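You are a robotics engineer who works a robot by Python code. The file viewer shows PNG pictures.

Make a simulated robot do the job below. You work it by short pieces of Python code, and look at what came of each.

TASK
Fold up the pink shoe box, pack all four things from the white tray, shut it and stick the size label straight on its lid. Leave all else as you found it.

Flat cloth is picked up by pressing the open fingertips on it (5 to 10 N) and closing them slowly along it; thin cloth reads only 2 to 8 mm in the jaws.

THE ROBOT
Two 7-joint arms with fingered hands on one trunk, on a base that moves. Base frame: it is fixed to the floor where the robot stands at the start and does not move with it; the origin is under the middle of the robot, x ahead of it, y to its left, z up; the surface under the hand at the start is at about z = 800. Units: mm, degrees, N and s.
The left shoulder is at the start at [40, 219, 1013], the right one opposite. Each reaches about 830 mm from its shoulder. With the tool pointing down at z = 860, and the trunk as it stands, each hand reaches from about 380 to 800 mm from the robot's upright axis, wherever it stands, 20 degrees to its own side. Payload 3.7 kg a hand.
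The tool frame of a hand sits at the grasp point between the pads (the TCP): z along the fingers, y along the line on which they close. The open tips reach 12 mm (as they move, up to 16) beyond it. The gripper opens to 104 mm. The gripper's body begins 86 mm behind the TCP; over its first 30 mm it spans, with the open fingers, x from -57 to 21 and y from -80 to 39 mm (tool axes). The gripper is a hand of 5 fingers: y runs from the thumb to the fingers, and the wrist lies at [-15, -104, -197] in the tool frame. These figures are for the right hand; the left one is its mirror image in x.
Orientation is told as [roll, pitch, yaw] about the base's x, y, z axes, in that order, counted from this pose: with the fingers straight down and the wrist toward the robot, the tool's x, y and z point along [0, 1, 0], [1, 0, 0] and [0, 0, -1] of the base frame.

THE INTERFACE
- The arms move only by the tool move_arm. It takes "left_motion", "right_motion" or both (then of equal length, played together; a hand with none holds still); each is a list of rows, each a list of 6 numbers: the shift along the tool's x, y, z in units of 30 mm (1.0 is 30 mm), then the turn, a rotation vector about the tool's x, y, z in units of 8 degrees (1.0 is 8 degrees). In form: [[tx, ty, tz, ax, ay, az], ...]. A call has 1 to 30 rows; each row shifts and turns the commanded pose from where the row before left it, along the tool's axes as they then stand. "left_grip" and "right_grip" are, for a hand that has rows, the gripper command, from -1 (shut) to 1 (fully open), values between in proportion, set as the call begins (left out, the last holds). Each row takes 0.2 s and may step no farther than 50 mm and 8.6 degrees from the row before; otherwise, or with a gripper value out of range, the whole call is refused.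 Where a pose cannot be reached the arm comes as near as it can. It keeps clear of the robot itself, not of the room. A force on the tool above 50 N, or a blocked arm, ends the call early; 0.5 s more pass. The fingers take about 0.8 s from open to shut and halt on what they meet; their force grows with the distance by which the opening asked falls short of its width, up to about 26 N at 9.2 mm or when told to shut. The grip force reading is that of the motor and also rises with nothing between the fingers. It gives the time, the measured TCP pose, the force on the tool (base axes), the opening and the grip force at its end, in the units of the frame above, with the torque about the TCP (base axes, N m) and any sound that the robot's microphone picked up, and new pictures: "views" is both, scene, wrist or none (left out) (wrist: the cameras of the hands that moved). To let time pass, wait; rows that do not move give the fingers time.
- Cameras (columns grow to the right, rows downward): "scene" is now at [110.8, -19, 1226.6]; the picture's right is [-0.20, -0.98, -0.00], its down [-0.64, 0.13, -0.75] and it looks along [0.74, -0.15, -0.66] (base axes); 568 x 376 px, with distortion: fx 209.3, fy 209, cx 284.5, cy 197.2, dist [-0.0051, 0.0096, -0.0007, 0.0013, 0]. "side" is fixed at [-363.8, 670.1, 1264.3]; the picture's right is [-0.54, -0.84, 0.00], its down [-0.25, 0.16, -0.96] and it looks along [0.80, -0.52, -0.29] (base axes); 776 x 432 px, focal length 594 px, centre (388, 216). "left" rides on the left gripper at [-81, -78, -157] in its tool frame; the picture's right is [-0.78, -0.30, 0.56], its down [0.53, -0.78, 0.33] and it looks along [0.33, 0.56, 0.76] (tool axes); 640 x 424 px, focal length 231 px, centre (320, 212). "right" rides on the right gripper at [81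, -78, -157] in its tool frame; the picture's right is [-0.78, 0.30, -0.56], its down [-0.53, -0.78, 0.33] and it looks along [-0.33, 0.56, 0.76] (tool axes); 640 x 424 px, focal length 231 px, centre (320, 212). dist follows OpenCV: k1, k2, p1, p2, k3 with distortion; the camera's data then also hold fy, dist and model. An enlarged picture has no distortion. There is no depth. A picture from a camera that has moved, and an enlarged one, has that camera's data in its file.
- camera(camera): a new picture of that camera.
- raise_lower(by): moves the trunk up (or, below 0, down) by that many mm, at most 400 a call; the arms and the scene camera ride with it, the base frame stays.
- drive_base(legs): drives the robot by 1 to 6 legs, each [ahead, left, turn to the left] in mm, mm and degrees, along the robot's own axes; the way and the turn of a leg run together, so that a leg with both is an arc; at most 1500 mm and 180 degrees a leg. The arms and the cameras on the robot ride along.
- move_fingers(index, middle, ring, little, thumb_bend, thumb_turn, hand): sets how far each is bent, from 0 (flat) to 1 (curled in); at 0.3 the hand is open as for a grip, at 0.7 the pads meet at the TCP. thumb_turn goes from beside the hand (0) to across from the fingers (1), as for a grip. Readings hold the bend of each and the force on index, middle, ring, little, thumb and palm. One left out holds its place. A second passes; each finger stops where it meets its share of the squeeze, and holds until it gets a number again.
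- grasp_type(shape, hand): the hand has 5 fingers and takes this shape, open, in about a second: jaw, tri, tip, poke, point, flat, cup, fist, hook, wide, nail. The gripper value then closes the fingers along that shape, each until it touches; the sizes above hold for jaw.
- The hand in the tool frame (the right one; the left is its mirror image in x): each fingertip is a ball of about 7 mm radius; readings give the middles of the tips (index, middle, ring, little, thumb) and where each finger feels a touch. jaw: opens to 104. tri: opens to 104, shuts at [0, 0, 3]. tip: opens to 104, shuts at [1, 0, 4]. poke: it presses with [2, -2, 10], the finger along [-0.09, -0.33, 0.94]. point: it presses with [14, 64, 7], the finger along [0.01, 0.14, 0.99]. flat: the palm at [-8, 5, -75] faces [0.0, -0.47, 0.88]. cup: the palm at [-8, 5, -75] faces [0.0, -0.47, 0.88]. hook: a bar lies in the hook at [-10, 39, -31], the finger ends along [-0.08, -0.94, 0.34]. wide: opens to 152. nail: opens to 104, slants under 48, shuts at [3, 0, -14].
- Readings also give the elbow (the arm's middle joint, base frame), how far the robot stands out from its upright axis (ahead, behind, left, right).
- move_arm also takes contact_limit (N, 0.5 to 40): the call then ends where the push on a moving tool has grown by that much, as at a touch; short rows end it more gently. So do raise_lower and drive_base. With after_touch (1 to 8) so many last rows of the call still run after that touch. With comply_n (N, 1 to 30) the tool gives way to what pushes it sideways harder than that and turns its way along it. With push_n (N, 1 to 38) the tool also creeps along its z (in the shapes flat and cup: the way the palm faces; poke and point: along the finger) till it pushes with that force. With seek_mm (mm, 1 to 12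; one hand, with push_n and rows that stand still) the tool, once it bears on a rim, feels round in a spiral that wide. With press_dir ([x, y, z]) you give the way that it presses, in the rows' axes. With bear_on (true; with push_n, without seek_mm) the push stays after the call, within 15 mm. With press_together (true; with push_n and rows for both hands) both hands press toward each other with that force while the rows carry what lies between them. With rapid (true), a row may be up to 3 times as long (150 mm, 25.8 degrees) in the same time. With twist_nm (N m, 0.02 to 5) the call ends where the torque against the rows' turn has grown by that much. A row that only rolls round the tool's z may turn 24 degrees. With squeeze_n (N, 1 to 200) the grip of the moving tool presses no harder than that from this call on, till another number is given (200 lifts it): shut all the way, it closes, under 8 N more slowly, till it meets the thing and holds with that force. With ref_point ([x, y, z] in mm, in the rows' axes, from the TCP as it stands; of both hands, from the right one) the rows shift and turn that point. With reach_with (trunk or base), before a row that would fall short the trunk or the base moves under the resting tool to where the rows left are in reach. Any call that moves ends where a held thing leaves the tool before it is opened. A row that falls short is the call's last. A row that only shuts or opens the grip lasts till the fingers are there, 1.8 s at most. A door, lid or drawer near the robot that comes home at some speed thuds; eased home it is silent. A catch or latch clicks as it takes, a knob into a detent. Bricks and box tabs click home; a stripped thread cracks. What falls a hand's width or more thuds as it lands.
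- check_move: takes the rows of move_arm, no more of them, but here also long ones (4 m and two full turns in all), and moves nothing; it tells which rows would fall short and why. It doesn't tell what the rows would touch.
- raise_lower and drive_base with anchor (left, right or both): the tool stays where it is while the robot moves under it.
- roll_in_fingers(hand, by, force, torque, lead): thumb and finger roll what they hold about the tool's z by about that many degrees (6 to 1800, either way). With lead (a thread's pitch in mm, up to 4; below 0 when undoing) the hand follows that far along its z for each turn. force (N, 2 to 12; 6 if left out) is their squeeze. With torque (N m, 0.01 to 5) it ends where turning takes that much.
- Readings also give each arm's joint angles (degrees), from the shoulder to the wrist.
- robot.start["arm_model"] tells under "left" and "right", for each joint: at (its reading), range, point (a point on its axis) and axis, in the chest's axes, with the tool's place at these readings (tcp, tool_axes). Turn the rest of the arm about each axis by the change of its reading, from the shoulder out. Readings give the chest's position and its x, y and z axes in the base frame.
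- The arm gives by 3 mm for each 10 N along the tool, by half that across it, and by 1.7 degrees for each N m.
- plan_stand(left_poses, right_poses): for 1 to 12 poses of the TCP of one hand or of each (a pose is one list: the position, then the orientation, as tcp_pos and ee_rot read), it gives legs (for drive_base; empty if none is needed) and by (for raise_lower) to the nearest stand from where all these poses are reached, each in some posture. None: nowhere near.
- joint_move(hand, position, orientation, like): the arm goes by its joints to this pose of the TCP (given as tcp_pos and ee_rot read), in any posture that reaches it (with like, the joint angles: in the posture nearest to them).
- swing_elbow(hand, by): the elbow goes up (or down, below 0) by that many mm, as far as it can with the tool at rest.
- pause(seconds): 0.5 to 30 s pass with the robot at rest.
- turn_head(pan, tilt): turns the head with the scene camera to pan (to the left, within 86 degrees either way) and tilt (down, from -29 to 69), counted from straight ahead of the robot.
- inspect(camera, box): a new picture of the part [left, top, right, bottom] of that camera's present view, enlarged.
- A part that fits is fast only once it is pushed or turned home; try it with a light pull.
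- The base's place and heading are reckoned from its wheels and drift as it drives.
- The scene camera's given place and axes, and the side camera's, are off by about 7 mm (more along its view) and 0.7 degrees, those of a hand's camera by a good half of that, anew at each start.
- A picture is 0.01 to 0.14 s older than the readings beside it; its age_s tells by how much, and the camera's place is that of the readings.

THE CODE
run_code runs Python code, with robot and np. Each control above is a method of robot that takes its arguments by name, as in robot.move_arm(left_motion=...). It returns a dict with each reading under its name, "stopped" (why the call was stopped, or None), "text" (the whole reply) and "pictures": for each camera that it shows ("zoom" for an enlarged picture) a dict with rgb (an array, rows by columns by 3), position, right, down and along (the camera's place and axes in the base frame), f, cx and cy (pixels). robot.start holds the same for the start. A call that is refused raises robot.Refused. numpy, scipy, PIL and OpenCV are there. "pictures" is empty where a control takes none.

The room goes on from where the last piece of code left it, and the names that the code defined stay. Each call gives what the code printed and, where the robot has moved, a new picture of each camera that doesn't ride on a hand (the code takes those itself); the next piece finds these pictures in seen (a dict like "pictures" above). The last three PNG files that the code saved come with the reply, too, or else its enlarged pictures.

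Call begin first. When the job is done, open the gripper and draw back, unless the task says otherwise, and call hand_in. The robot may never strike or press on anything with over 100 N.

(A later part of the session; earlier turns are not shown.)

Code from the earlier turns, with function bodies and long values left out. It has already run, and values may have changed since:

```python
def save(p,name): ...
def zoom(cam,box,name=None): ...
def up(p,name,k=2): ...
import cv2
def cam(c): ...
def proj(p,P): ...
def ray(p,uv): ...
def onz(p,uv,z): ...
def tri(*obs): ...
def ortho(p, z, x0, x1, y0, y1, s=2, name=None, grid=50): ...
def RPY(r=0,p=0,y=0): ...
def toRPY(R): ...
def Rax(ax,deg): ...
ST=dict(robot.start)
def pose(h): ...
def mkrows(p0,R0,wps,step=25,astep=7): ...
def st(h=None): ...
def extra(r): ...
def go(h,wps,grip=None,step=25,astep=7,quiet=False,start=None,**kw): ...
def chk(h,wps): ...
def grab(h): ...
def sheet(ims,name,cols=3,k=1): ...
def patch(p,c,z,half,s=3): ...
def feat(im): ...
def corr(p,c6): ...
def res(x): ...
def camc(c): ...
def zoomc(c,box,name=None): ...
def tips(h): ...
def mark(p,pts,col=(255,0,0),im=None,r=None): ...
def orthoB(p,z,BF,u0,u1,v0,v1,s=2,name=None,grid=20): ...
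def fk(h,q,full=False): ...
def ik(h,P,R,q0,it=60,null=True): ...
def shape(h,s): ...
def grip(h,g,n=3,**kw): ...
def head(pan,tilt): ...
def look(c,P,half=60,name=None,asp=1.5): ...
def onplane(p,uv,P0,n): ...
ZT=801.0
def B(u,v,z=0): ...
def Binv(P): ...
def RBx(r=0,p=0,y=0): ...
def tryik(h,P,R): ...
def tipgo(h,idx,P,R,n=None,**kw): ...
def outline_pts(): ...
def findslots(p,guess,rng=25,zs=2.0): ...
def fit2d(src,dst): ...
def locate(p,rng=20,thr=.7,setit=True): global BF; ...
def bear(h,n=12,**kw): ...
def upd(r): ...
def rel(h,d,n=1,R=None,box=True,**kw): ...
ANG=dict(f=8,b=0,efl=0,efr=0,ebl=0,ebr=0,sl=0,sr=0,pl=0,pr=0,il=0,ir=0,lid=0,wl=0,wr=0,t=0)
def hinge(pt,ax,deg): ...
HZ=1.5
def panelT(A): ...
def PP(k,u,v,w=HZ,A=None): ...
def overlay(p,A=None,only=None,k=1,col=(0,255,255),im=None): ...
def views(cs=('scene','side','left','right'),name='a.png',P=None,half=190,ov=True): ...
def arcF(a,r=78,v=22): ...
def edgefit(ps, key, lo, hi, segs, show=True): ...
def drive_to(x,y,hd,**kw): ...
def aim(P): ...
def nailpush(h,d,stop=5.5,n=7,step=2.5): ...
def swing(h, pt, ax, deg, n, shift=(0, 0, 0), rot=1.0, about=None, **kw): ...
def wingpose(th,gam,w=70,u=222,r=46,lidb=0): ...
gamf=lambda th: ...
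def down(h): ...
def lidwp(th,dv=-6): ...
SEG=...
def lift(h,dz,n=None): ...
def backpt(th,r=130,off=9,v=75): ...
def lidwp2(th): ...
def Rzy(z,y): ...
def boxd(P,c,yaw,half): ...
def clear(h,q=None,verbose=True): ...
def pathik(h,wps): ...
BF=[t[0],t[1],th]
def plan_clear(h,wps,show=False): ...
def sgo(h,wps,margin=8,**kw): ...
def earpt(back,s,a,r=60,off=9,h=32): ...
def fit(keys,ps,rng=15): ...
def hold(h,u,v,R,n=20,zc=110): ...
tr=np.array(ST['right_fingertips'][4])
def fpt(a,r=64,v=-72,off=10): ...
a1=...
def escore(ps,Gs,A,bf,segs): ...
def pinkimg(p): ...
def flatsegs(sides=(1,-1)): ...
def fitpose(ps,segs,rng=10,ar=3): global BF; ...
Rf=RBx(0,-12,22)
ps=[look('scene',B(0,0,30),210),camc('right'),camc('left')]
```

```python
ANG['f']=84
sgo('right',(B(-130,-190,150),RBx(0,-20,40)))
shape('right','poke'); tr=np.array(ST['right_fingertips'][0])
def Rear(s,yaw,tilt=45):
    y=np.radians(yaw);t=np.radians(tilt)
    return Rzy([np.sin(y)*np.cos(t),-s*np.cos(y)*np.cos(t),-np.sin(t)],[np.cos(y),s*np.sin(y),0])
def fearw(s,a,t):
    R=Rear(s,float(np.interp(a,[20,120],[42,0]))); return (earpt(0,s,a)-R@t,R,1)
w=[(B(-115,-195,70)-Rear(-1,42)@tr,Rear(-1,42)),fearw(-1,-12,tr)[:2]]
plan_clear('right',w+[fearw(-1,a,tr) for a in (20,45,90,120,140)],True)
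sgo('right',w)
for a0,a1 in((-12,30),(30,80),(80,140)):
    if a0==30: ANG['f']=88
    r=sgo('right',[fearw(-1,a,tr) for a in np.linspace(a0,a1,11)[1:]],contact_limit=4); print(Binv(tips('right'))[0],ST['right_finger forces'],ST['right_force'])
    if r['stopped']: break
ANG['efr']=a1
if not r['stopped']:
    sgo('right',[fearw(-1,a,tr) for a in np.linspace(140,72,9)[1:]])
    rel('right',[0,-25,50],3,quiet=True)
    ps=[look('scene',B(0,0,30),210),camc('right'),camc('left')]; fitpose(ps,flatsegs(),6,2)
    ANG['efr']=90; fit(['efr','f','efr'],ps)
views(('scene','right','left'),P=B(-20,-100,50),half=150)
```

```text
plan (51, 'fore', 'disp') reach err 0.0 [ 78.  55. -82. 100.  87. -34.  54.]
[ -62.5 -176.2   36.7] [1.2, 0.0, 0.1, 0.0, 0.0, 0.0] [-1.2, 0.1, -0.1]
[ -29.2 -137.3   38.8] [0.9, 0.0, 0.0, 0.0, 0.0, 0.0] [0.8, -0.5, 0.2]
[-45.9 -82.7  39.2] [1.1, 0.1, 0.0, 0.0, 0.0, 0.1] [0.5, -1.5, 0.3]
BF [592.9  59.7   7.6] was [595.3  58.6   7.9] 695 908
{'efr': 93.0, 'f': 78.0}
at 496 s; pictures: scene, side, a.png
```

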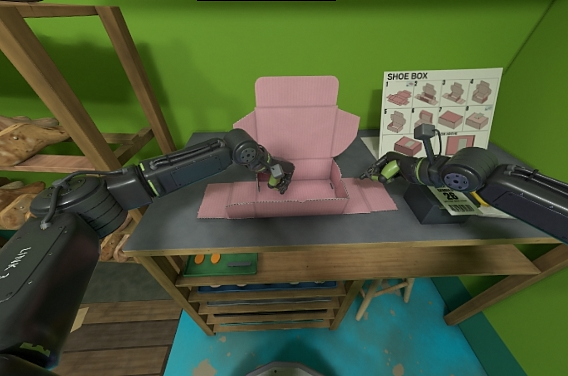

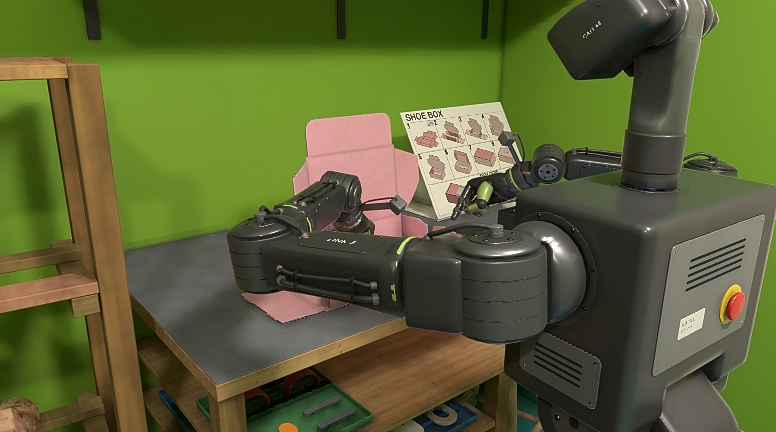

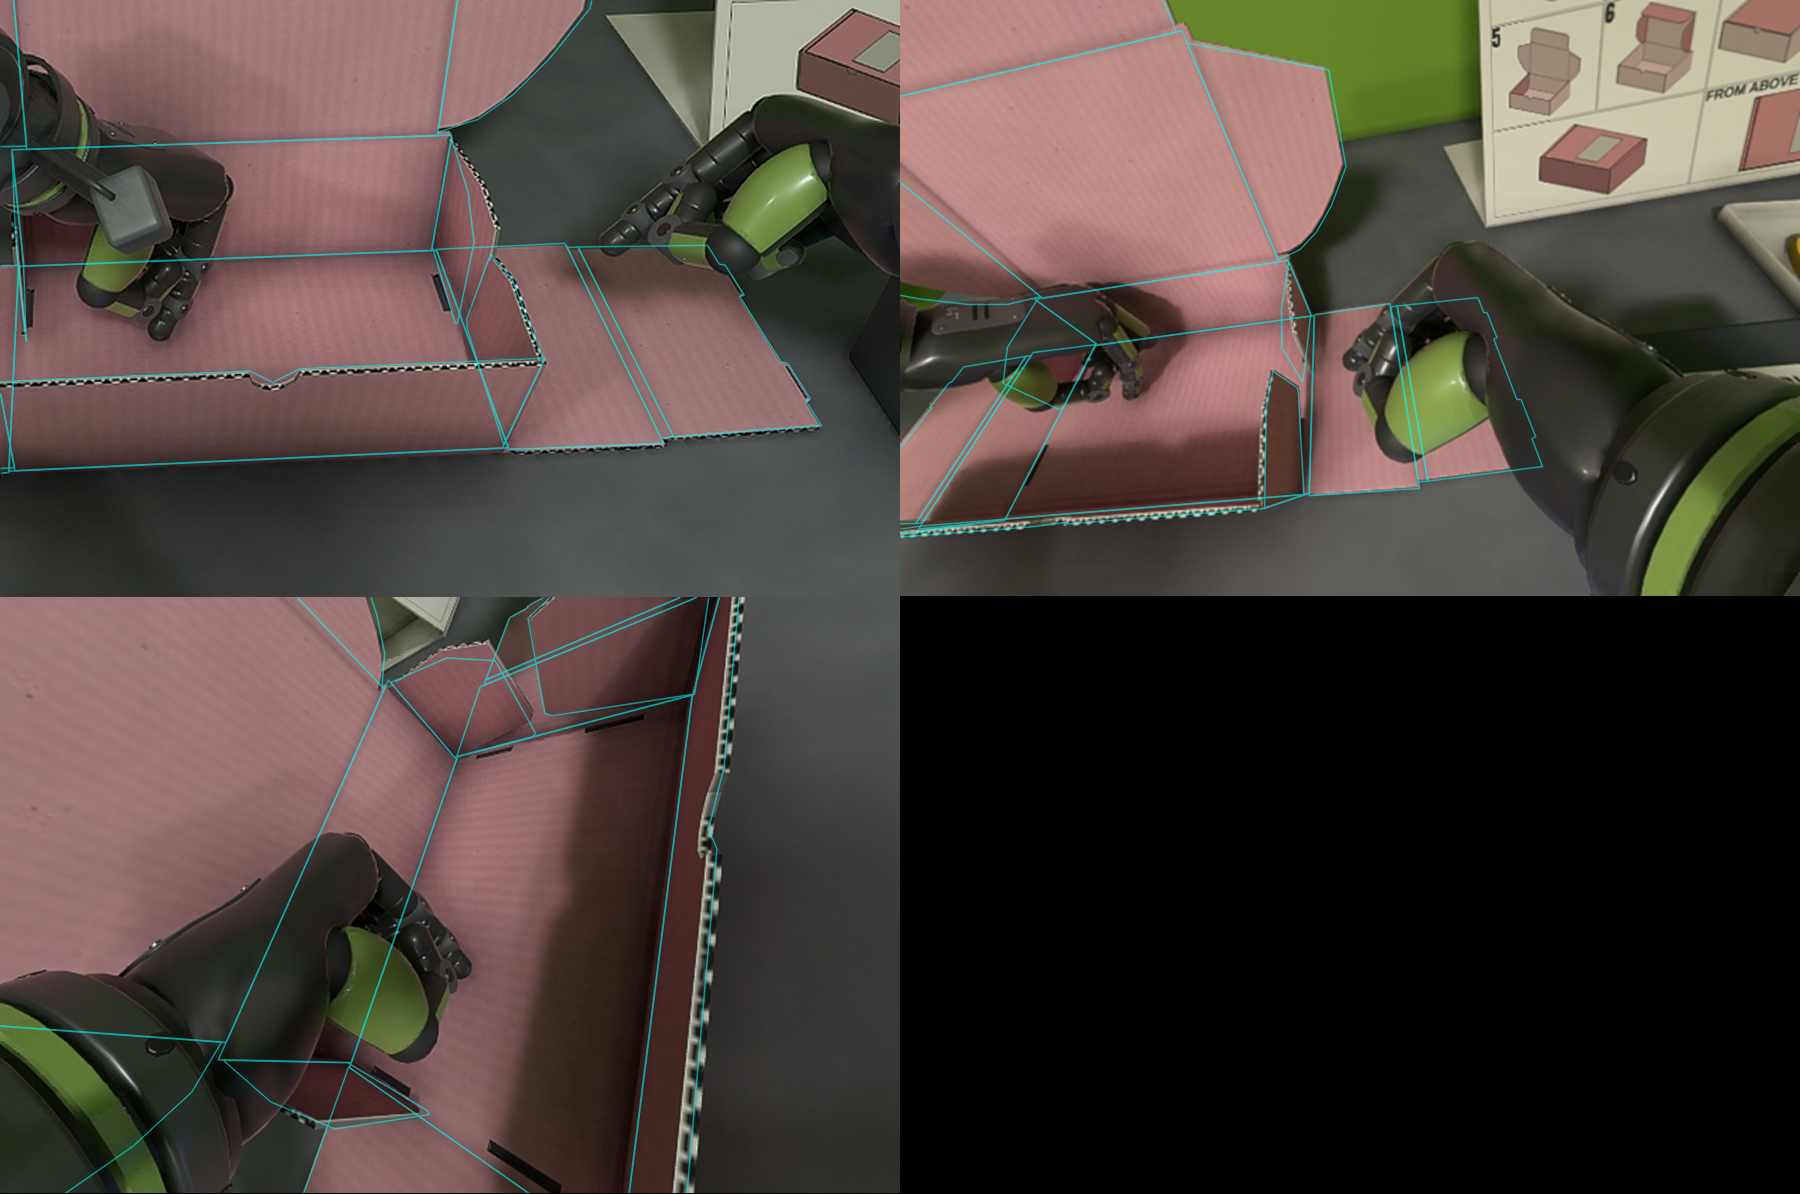

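```python
ps=[look('scene',B(0,-40,60),170),camc('right'),camc('left')]; fit(['ebr','b','lid','ebr','ebl'],ps,12)
ReR=Rear(-1,0)
sgo('right',(earpt(1,-1,62)-ReR@tr,ReR))
r=sgo('right',[(earpt(1,-1,a)-ReR@tr,ReR,1) for a in np.linspace(62,140,13)[1:]],contact_limit=4); print(ST['right_finger forces'])
sgo('right',[(earpt(1,-1,a)-ReR@tr,ReR,1) for a in np.linspace(140,72,9)[1:]])
rel('right',[-20,-30,50],3,quiet=True)
ps=[look('scene',B(0,-40,60),170),camc('right'),camc('left')]; ANG['ebr']=90; fit(['ebr','b','lid','ebr','efr','f'],ps,12)
views(('scene','right','left'),P=B(-20,-100,50),half=150)
```

```text
{'ebr': 84.0, 'b': 82.0, 'lid': 3.0, 'ebl': 94.0}
[0.2, 2.0, 0.0, 0.0, 0.1, 0.0]
{'ebr': 98.0, 'b': 84.0, 'lid': -3.0, 'efr': 90.0, 'f': 76.0}
at 504 s; pictures: scene, side, a.png
```

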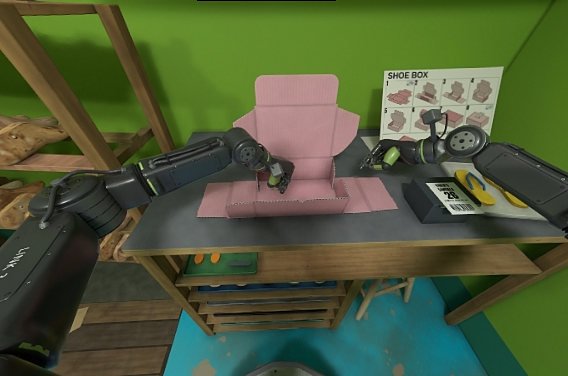

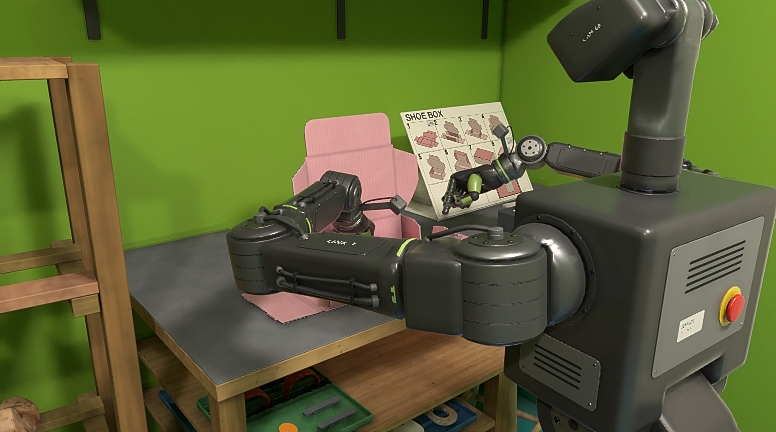

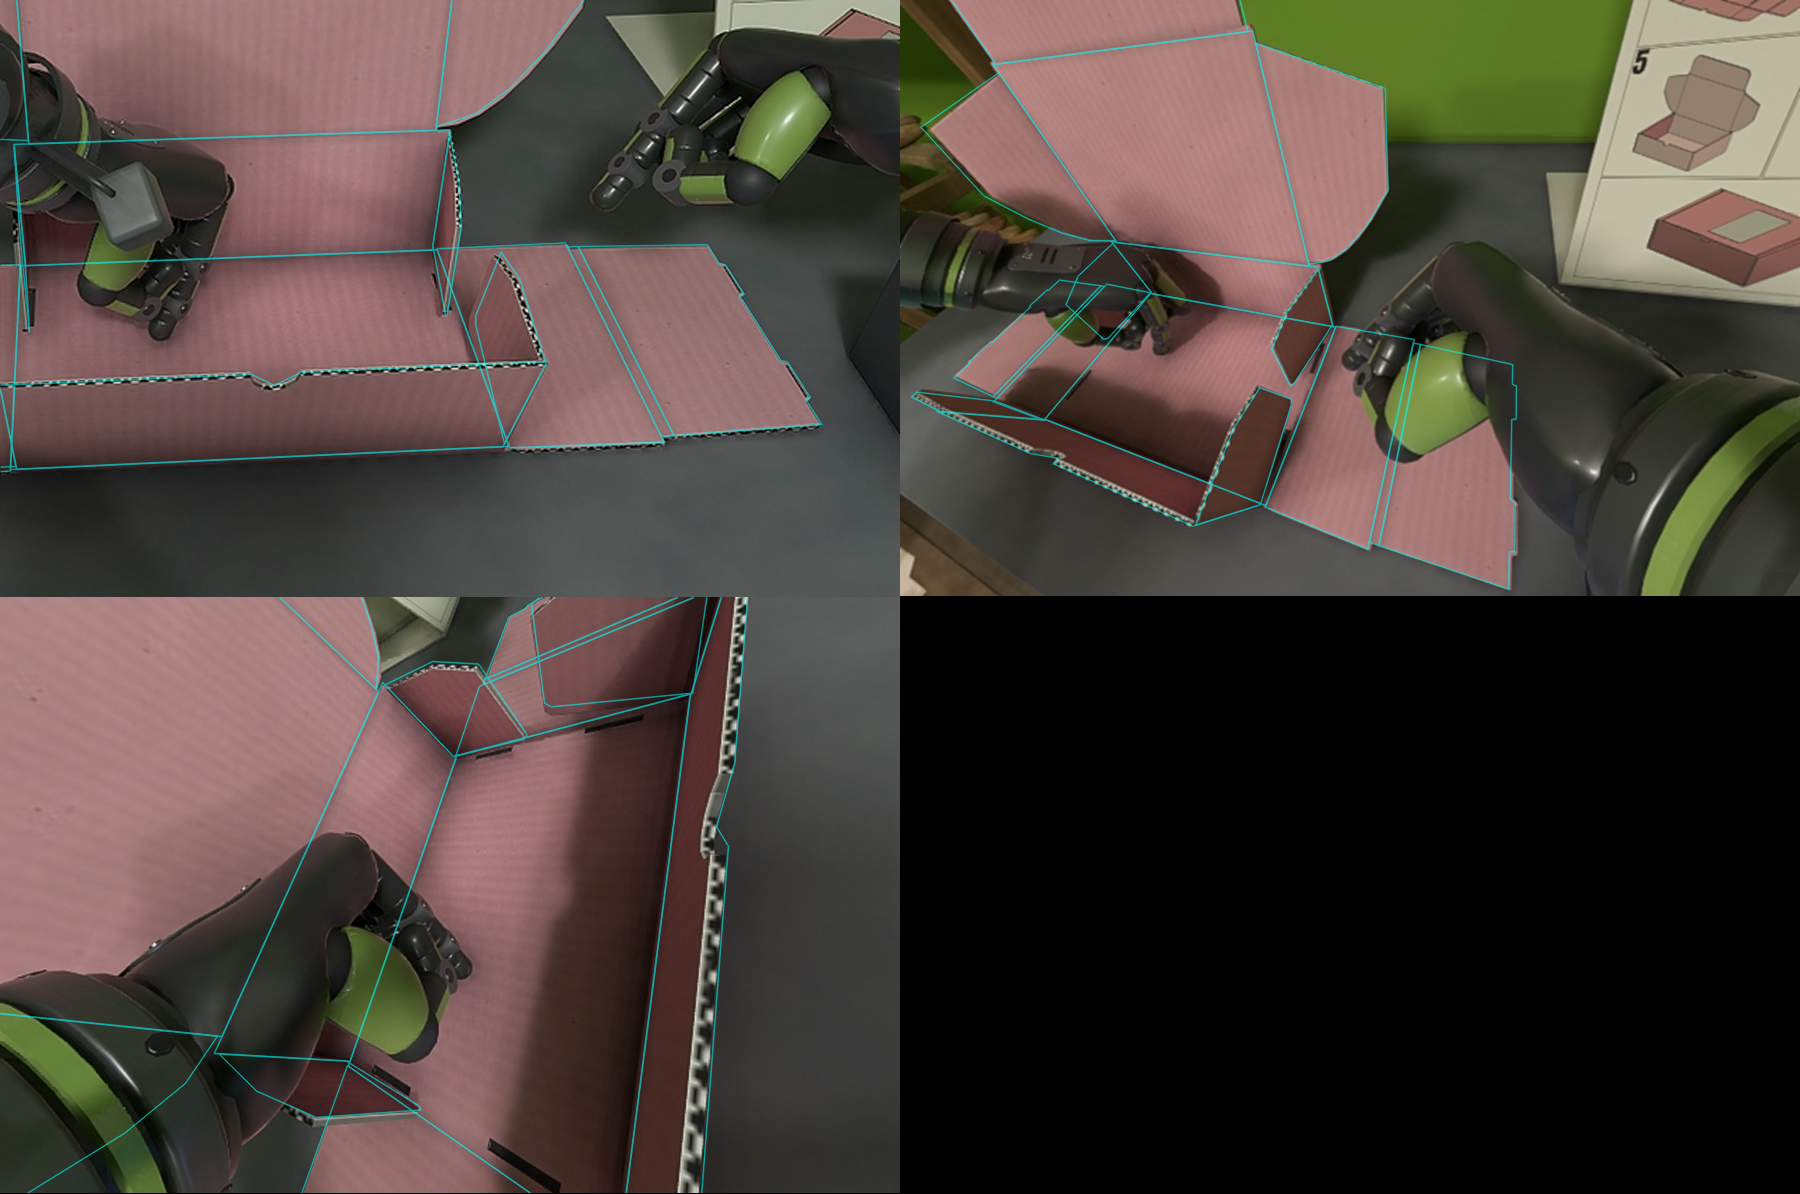

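```python
ANG.update(efr=91,f=77,ebr=97,b=84,lid=-3)
Rq=RBx(0,-40,25)
sgo('right',[(B(-130,-150,130)-Rq@tr,Rq),(fpt(64,v=-95,r=62,off=9)-Rq@tr,Rq)])
r=sgo('right',[(fpt(a,v=-95,r=62,off=9)-Rq@tr,Rq,1) for a in np.linspace(64,94,14)[1:]],contact_limit=4); print(Binv(tips('right'))[0],ST['right_finger forces'])
upd(robot.pause(seconds=8))
sgo('right',[(fpt(a,v=-95,r=62,off=9)-Rq@tr,Rq,1) for a in np.linspace(90,66,8)[1:]])
sgo('right',[(B(-110,-150,150),RBx(0,-20,40)),(B(-30,-240,140),RBx(0,-6,80))])
ps=[look('scene',B(0,-40,60),170),camc('right'),camc('left')]; fit(['f','efr'],ps,12)
r=upd(robot.drive_base(legs=[[50,-10,4]],anchor='left')); extra(r); print(ST['robot x, y, heading']); st()
shape('right','nail'); grip('right',-.12); tr=np.array(ST['right_fingertips'][4])
aim(B(0,-100,30))
ps=[look('scene',B(0,-40,30),210),camc('right'),camc('left')]; fitpose(ps,flatsegs(),6,2); fit(['f','efr','b','lid','ebr'],ps,8)
views(('scene','right','left'),P=B(-20,-120,50),half=170)
```

```text
[-86.8 -96.1  63.7] [1.3, 0.1, 0.0, 0.0, 0.0, 0.0]
{'f': 85.0, 'efr': 91.0}
[69.4, 47.8, 7.1]
L [608.1 100.6 808. ] [ -0.4  -3.5 -43. ] F [ 3.4 -1.1 19.8] op 0.0 ff [19.3  0.   0.1  0.   0.   0.1] J [ 83  26 -84  90  73 -53  17]
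R [ 661.4 -146.8  940.4] [ 0.1 -6.2 91.7] F [0.5 0.4 0.7] op 0.0 ff [0.1 0.1 0.  0.1 0.  0.1] J [ 96  42 -78  52 125 -92 -69]
BF [593.3  58.1   7.3] was [592.9  59.7   7.6] 1056 1169
{'f': 84.0, 'efr': 93.0, 'b': 89.0, 'lid': -9.0, 'ebr': 99.0}
at 530 s; pictures: scene, side, a.png
```

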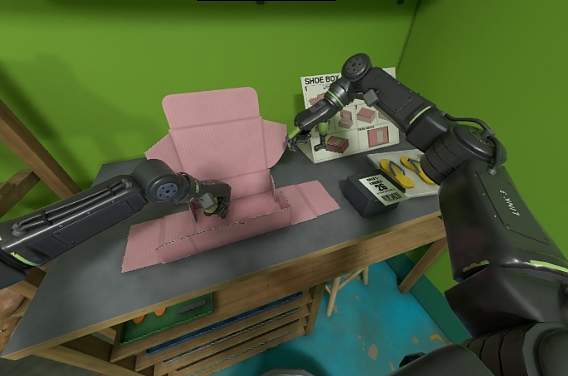

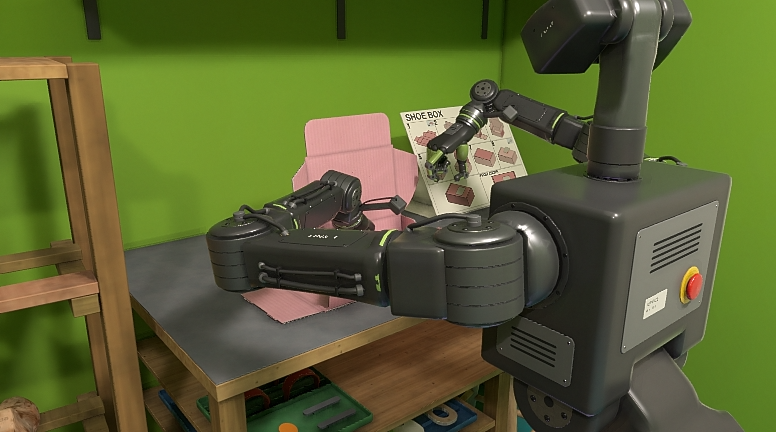

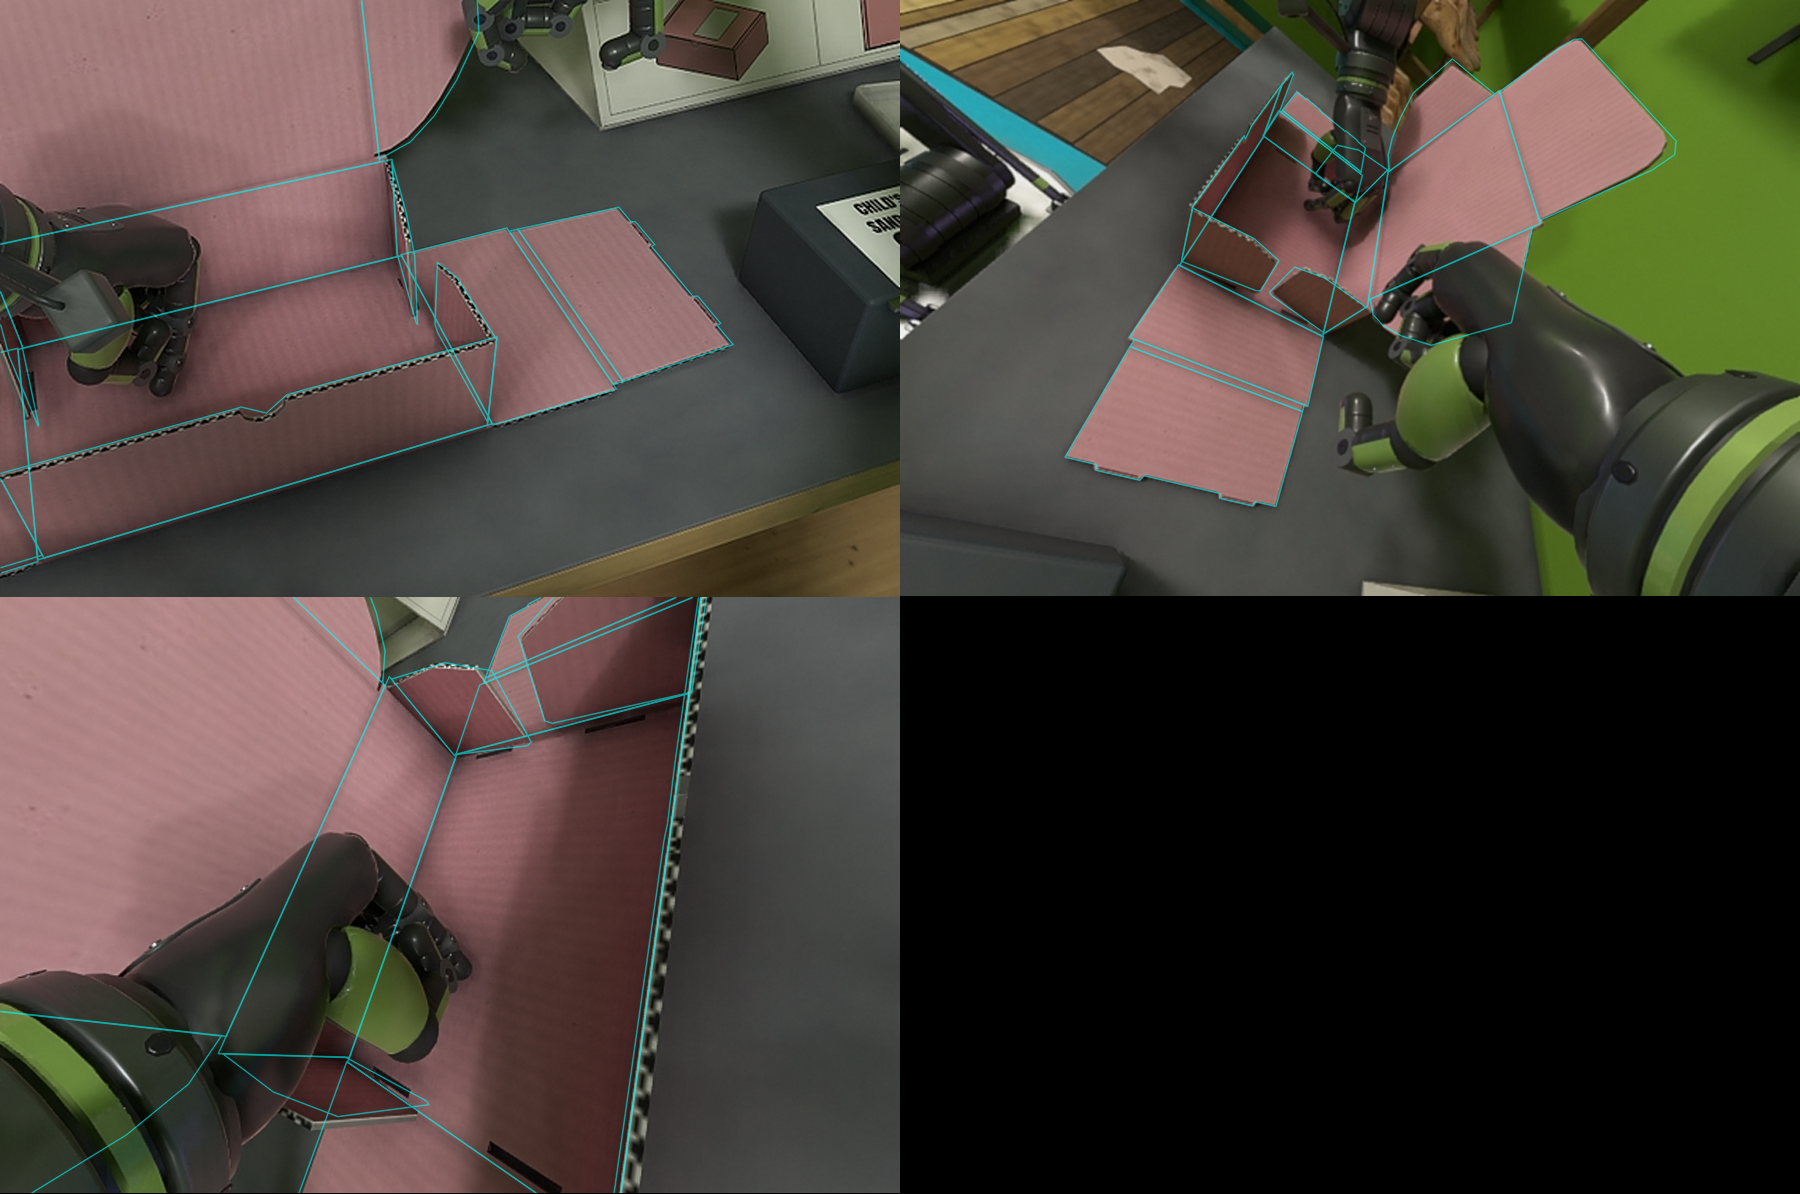

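```python
ANG.update(f=85,efr=92,b=84,lid=-3,ebr=97)
print(Binv([611.7,-266,801]))
Rn=RBx(0,-6,84)
w=[(B(10,-297,90)-Rn@tr,Rn),(B(10,-297,20)-Rn@tr,Rn)]; plan_clear('right',w,True)
sgo('right',w)
tipgo('right',4,B(10,-297,3),Rn,10,contact_limit=2,quiet=True)
nailpush('right',[0,1],stop=5.5,n=9)
views(('scene','right'),P=B(0,-220,30),half=120)
```

```text
[ -23.  -323.8    0. ]
plan (8, 'wrist', 'disp') reach err 0.0 [ 81.  52. -79.  58. 125. -83. -81.]
   near (9, 'wrist', 'disp')
  >> stopped in row 10 (right hand): the force on the tool changed by as much as was asked; the commanded pose now lies on the row's line, as far along as the tool got
R [ 641.3 -203.1  796.4] [-0.3 -5.6 91.2] F [ 0.3 -0.6  0.3] op 45.4 ff [0.1 0.  0.  0.1 0.2 0. ] J [ 79  52 -78  60 124 -81 -81]
   err [ 0.3  0.3 -4.8] 0.5
[  10.5 -295.6    8.2] f 0.7 [ 0.1 -0.7  3.1] 1.9 [-3.2, -33.3, -7.0]
[  11.3 -292.5    8. ] f 0.6 [ 0.  -0.6  2.5] 2.3 [-1.9, -31.9, -7.2]
[   9.5 -290.1    8. ] f 1.0 [-0.2 -1.   0.6] 1.0 [-0.7, -31.8, -8.7]
[  10.3 -288.6    6.3] f 2.8 [-0.3 -2.9  2.3] 4.6 [2.2, -27.8, -8.1]
[  10.  -288.4    7.1] f 5.9 [-0.4 -6.   1.4] 7.2 [4.3, -27.0, -8.5]
at 539 s; pictures: scene, side, a.png
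```

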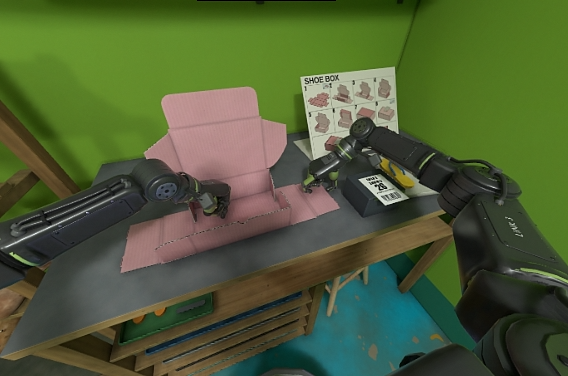

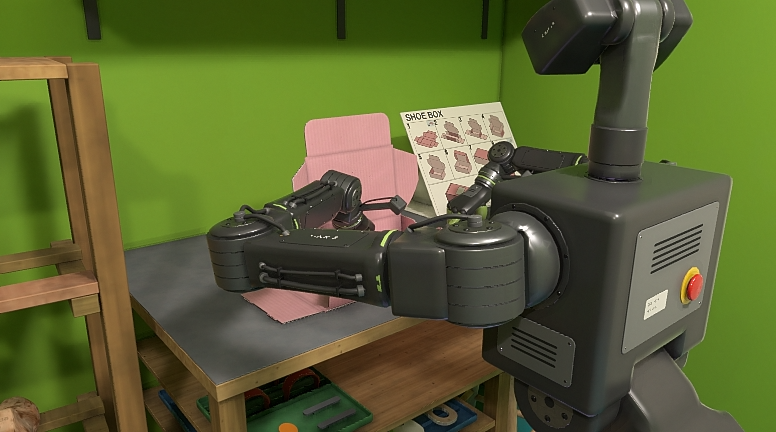

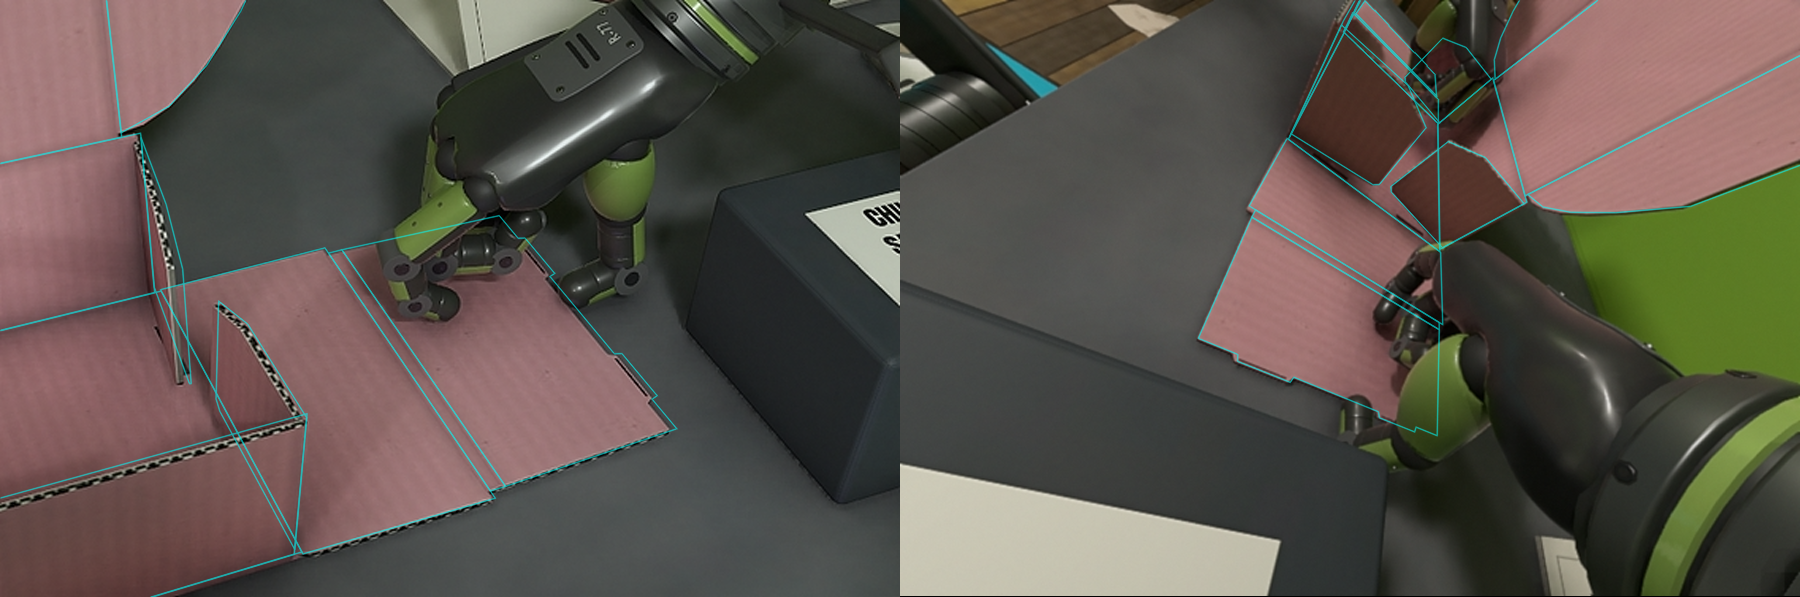

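```python
def naillift(h,s,steps,vh=205,r=80):
    a0=0; done=0
    for a1,rot in steps:
        c=lambda a:B(0,s*(vh+r*np.cos(np.radians(a))),HZ+r*np.sin(np.radians(a)))
        p,R=pose(h); t=p+R@(np.array(ST[h+'_fingertips'][4])+[0,5,6]); ax=Rax('z',BF[2])@np.array([s,0,0.])
        er=Rax('z',BF[2])@np.array([0,s*np.cos(np.radians(a0)),np.sin(np.radians(a0))]); fr=np.array(ST[h+'_force'])@er
        dr=float(np.clip((fr-6)*.35,-1.5,1.0)); w=[]
        for i in range(1,6):
            k=i/5; Q=Rax(ax,rot*k); w.append((t+c(a0+(a1-a0)*k)-c(a0)+er*dr*k+Q@(p-t),Q@R,1))
        go(h,w,quiet=True); print(a1,Binv(tips(h))[4],'fr',round(fr,1),np.array(ST[h+'_force']),ST[h+'_finger forces'])
        if ST[h+'_finger forces'][4]<.6: return done
        a0=done=a1
    return done
a=naillift('right',-1,[(12,0),(24,2),(36,5),(48,7),(58,6),(68,6)])
ANG.update(pr=a/2,ir=a/2)
views(('scene','right'),P=B(0,-200,30),half=120)
```

```text
12 [   9.5 -286.6   22.7] fr 5.9 [ 0.3 -7.5 -0.6] [0.1, 0.1, 0.1, 0.0, 7.7, 0.1]
24 [   9.5 -280.7   38.2] fr 7.2 [ 0.  -5.4  1.8] [0.1, 0.0, 0.1, 0.0, 5.5, 0.0]
36 [  10.2 -271.4   54.7] fr 5.6 [ 0.4 -6.6  2. ] [0.1, 0.1, 0.0, 0.0, 5.8, 0.0]
48 [  10.1 -260.1   68.3] fr 6.5 [ 0.3 -5.5  2.6] [0.1, 0.0, 0.0, 0.0, 5.3, 0.0]
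58 [  10.3 -245.1   74.7] fr 5.6 [-0.9  1.2  0.1] [0.0, 0.0, 0.0, 0.1, 0.1, 0.0]
at 546 s; pictures: scene, side, a.png
```

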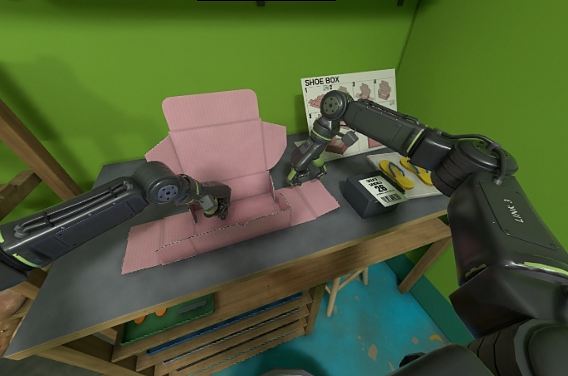

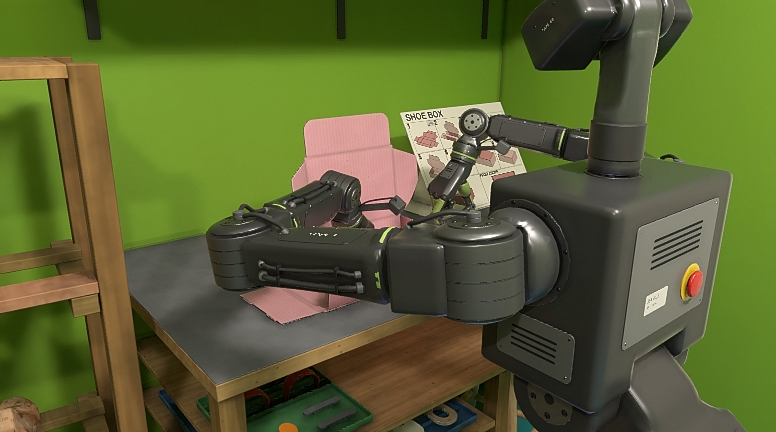

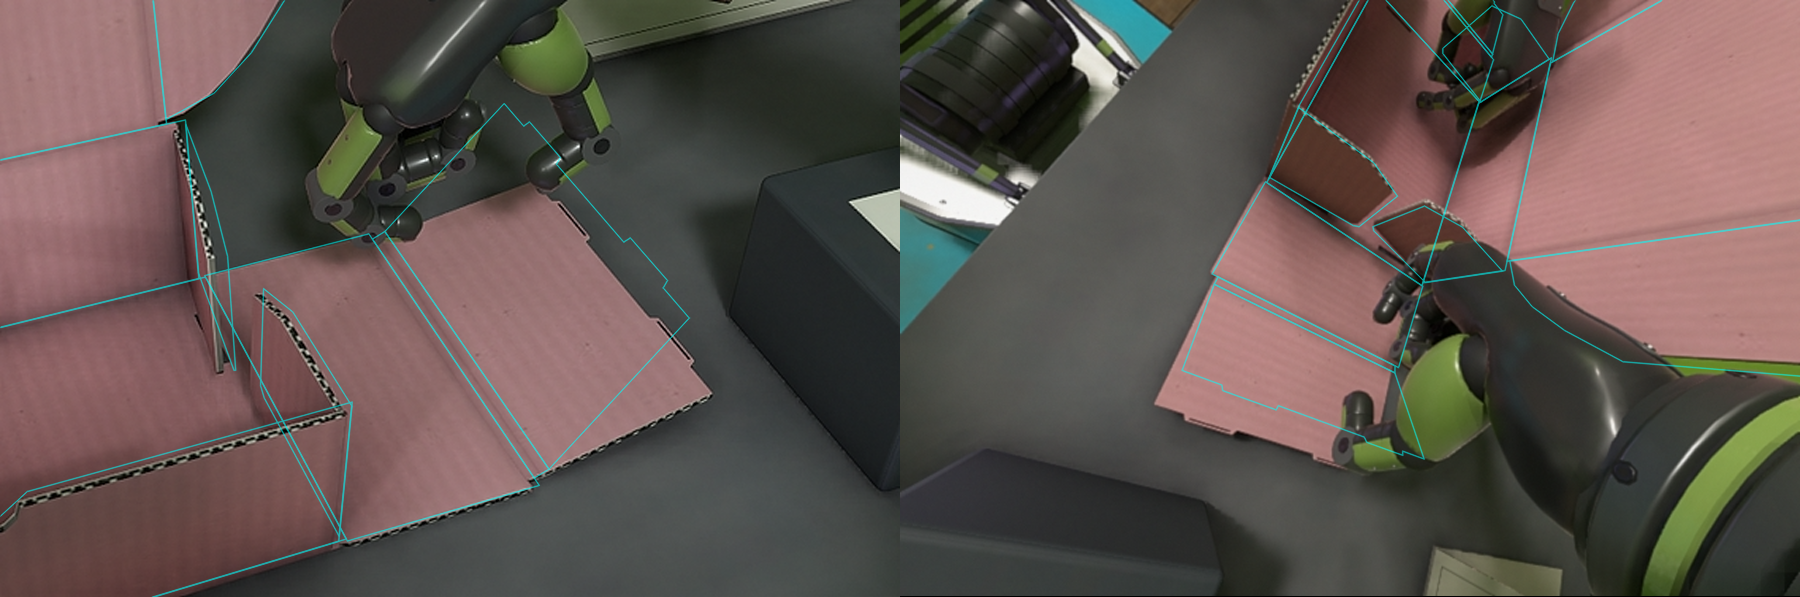

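```python
for s,n in((1,'l'),(-1,'r')):
    SEG['i'+n]=[('i'+n,((-77,210*s),(-74,283*s))),('i'+n,((77,210*s),(74,283*s))),('i'+n,((-25,285*s),(25,285*s))),('i'+n,((-73,285*s),(-57,285*s))),('i'+n,((57,285*s),(73,285*s)))]
    SEG['s'+n]=[('s'+n,((-80,126*s),(-81,200*s))),('s'+n,((80,126*s),(81,200*s)))]
Rn=RBx(0,-14,84)
sgo('right',(B(10,-300,60)-Rn@tr,Rn))
ANG.update(pr=0,ir=10)
ps=[look('scene',B(0,-40,30),210),camc('right'),camc('left')]
fitpose(ps,flatsegs((1,))+SEG['sr']+SEG['f'][:2],6,2)
ps[0]=look('scene',B(0,-220,30),110); fit(['sr','ir'],ps[:2],10)
views(('scene','right'),P=B(0,-200,30),half=120)
```

```text
BF [591.3  60.1   7.4] was [593.3  58.1   7.3] 612 804
{'sr': 1.0, 'ir': 6.0}
at 548 s; pictures: scene, side, a.png
```

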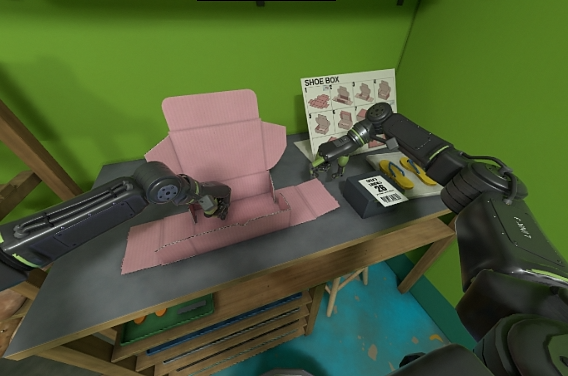

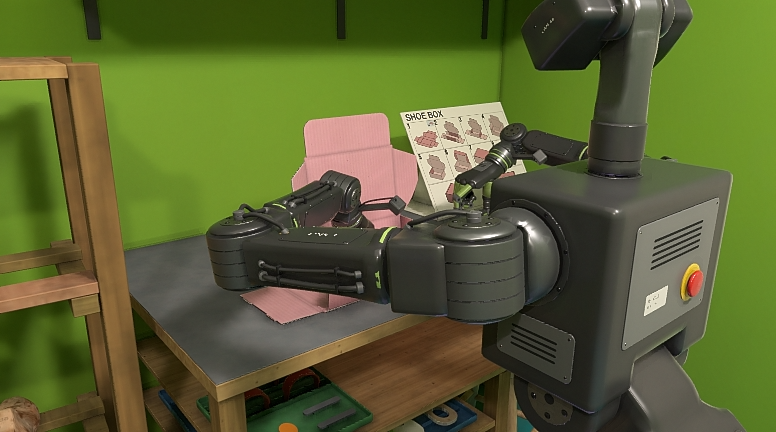

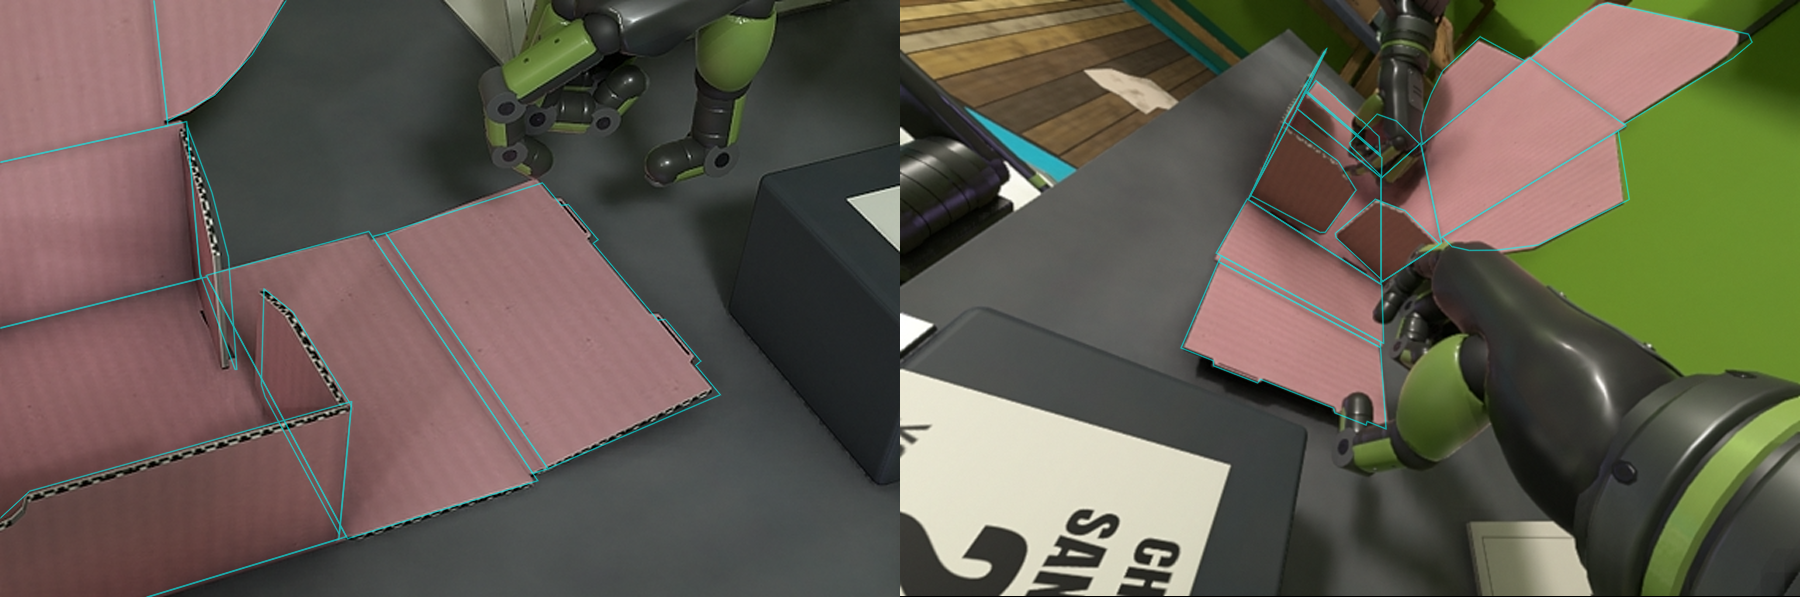

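```python
Rn=RBx(0,-9,84)
sgo('right',(B(10,-298,20)-Rn@tr,Rn),margin=0)
tipgo('right',4,B(10,-298,4),Rn,8,contact_limit=2,quiet=True)
rel('right',[0,0,.8],1,quiet=True)
for i in range(4):
    r=rel('right',[0,6,0],4,contact_limit=4,quiet=True); print(Binv(tips('right'))[4],ST['right_force'],ST['right_finger forces'],ST['right_touch'] and ST['right_touch'][4])
    if r['stopped']: break
views(('scene','right'),P=B(0,-220,30),half=100)
```

```text
near (6, 'wrist', 'disp')
  >> stopped in row 8 (right hand): the force on the tool changed by as much as was asked; the commanded pose now lies on the row's line, as far along as the tool got
[  10.6 -293.4    7.7] [-0.4, 0.3, 0.0] [0.1, 0.0, 0.1, 0.0, 0.0, 0.0] None
[  10.1 -289.     8.4] [0.2, -0.7, 1.1] [0.0, 0.0, 0.0, 0.1, 0.7, 0.0] [2.8, -24.2, -16.7]
[  10.  -281.8    7.7] [-0.1, -0.8, 0.2] [0.1, 0.1, 0.0, 0.0, 0.2, 0.0] None
[  10.  -274.8    8.2] [-0.4, -0.7, 0.7] [0.0, 0.0, 0.0, 0.0, 0.2, 0.0] None
at 556 s; pictures: scene, side, a.png
```

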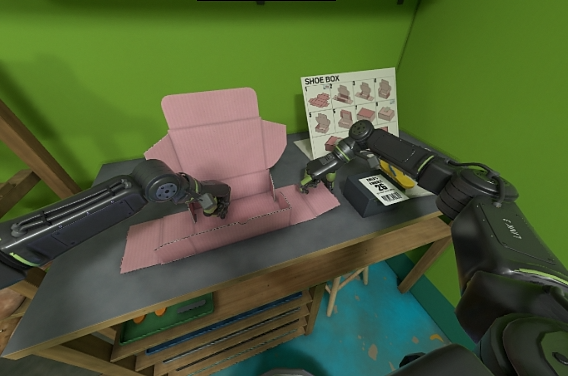

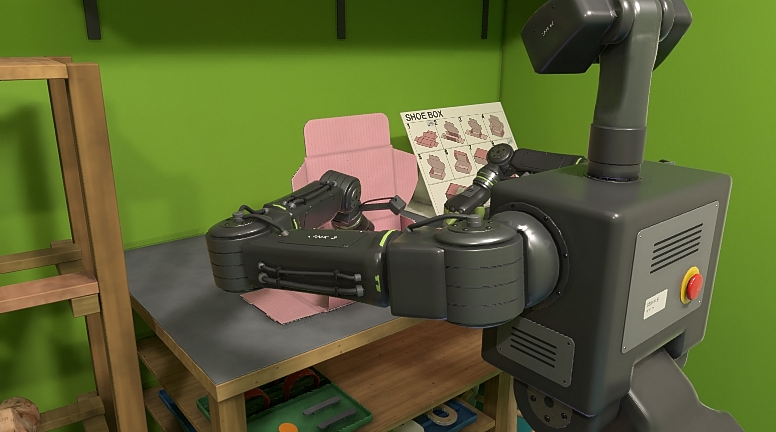

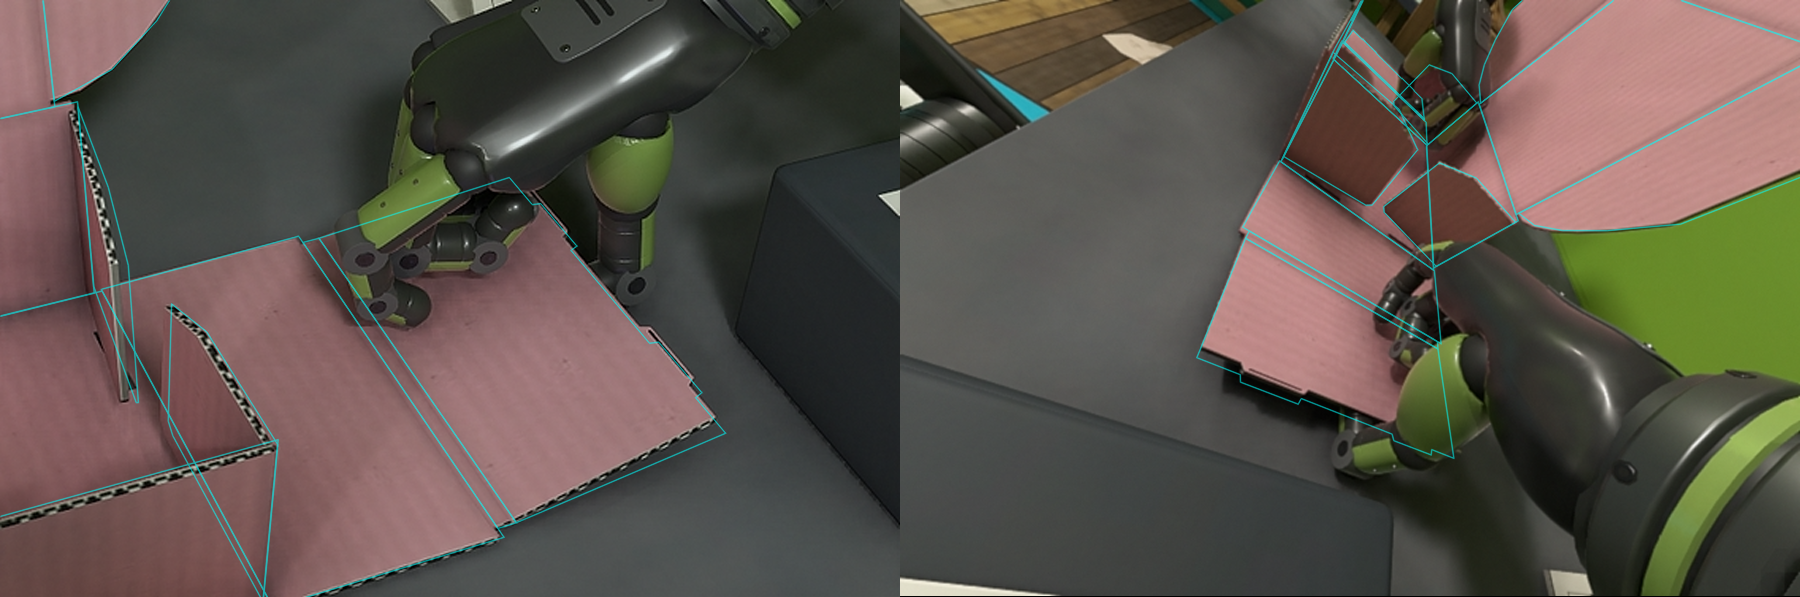

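```python
def spt(s,ph,rho,u=10): return B(u,s*(123+rho*np.cos(np.radians(ph))),HZ+rho*np.sin(np.radians(ph)))
for p0,p1 in((3,30),(30,60),(60,92)):
    r=sgo('right',[(spt(-1,ph,float(np.interp(ph,[3,10,30,90],[150,143,139,136])))-Rn@tr,Rn,1) for ph in np.linspace(p0,p1,9)[1:]],contact_limit=5,margin=0)
    print(Binv(tips('right'))[4],ST['right_force'],ST['right_finger forces'])
    if r['stopped']: break
ANG.update(sr=80,pr=12,ir=14)
ps=[look('scene',B(0,-130,70),130),camc('right'),camc('left')]; fit(['sr','ir'],ps,15)
views(('scene','right','left'),P=B(0,-130,70),half=130)
```

```text
[   9.5 -242.9   70.8] [-0.8, 0.3, -1.1] [0.1, 0.0, 0.0, 0.0, 1.0, 0.0]
[   9.4 -193.3  122.8] [-0.4, 0.0, 0.3] [0.0, 0.0, 0.1, 0.0, 1.1, 0.0]
[   9.5 -118.2  136.9] [0.4, -0.8, 0.4] [0.1, 0.0, 0.0, 0.1, 1.0, 0.0]
{'sr': 81.0, 'ir': 28.0}
at 566 s; pictures: scene, side, a.png
```

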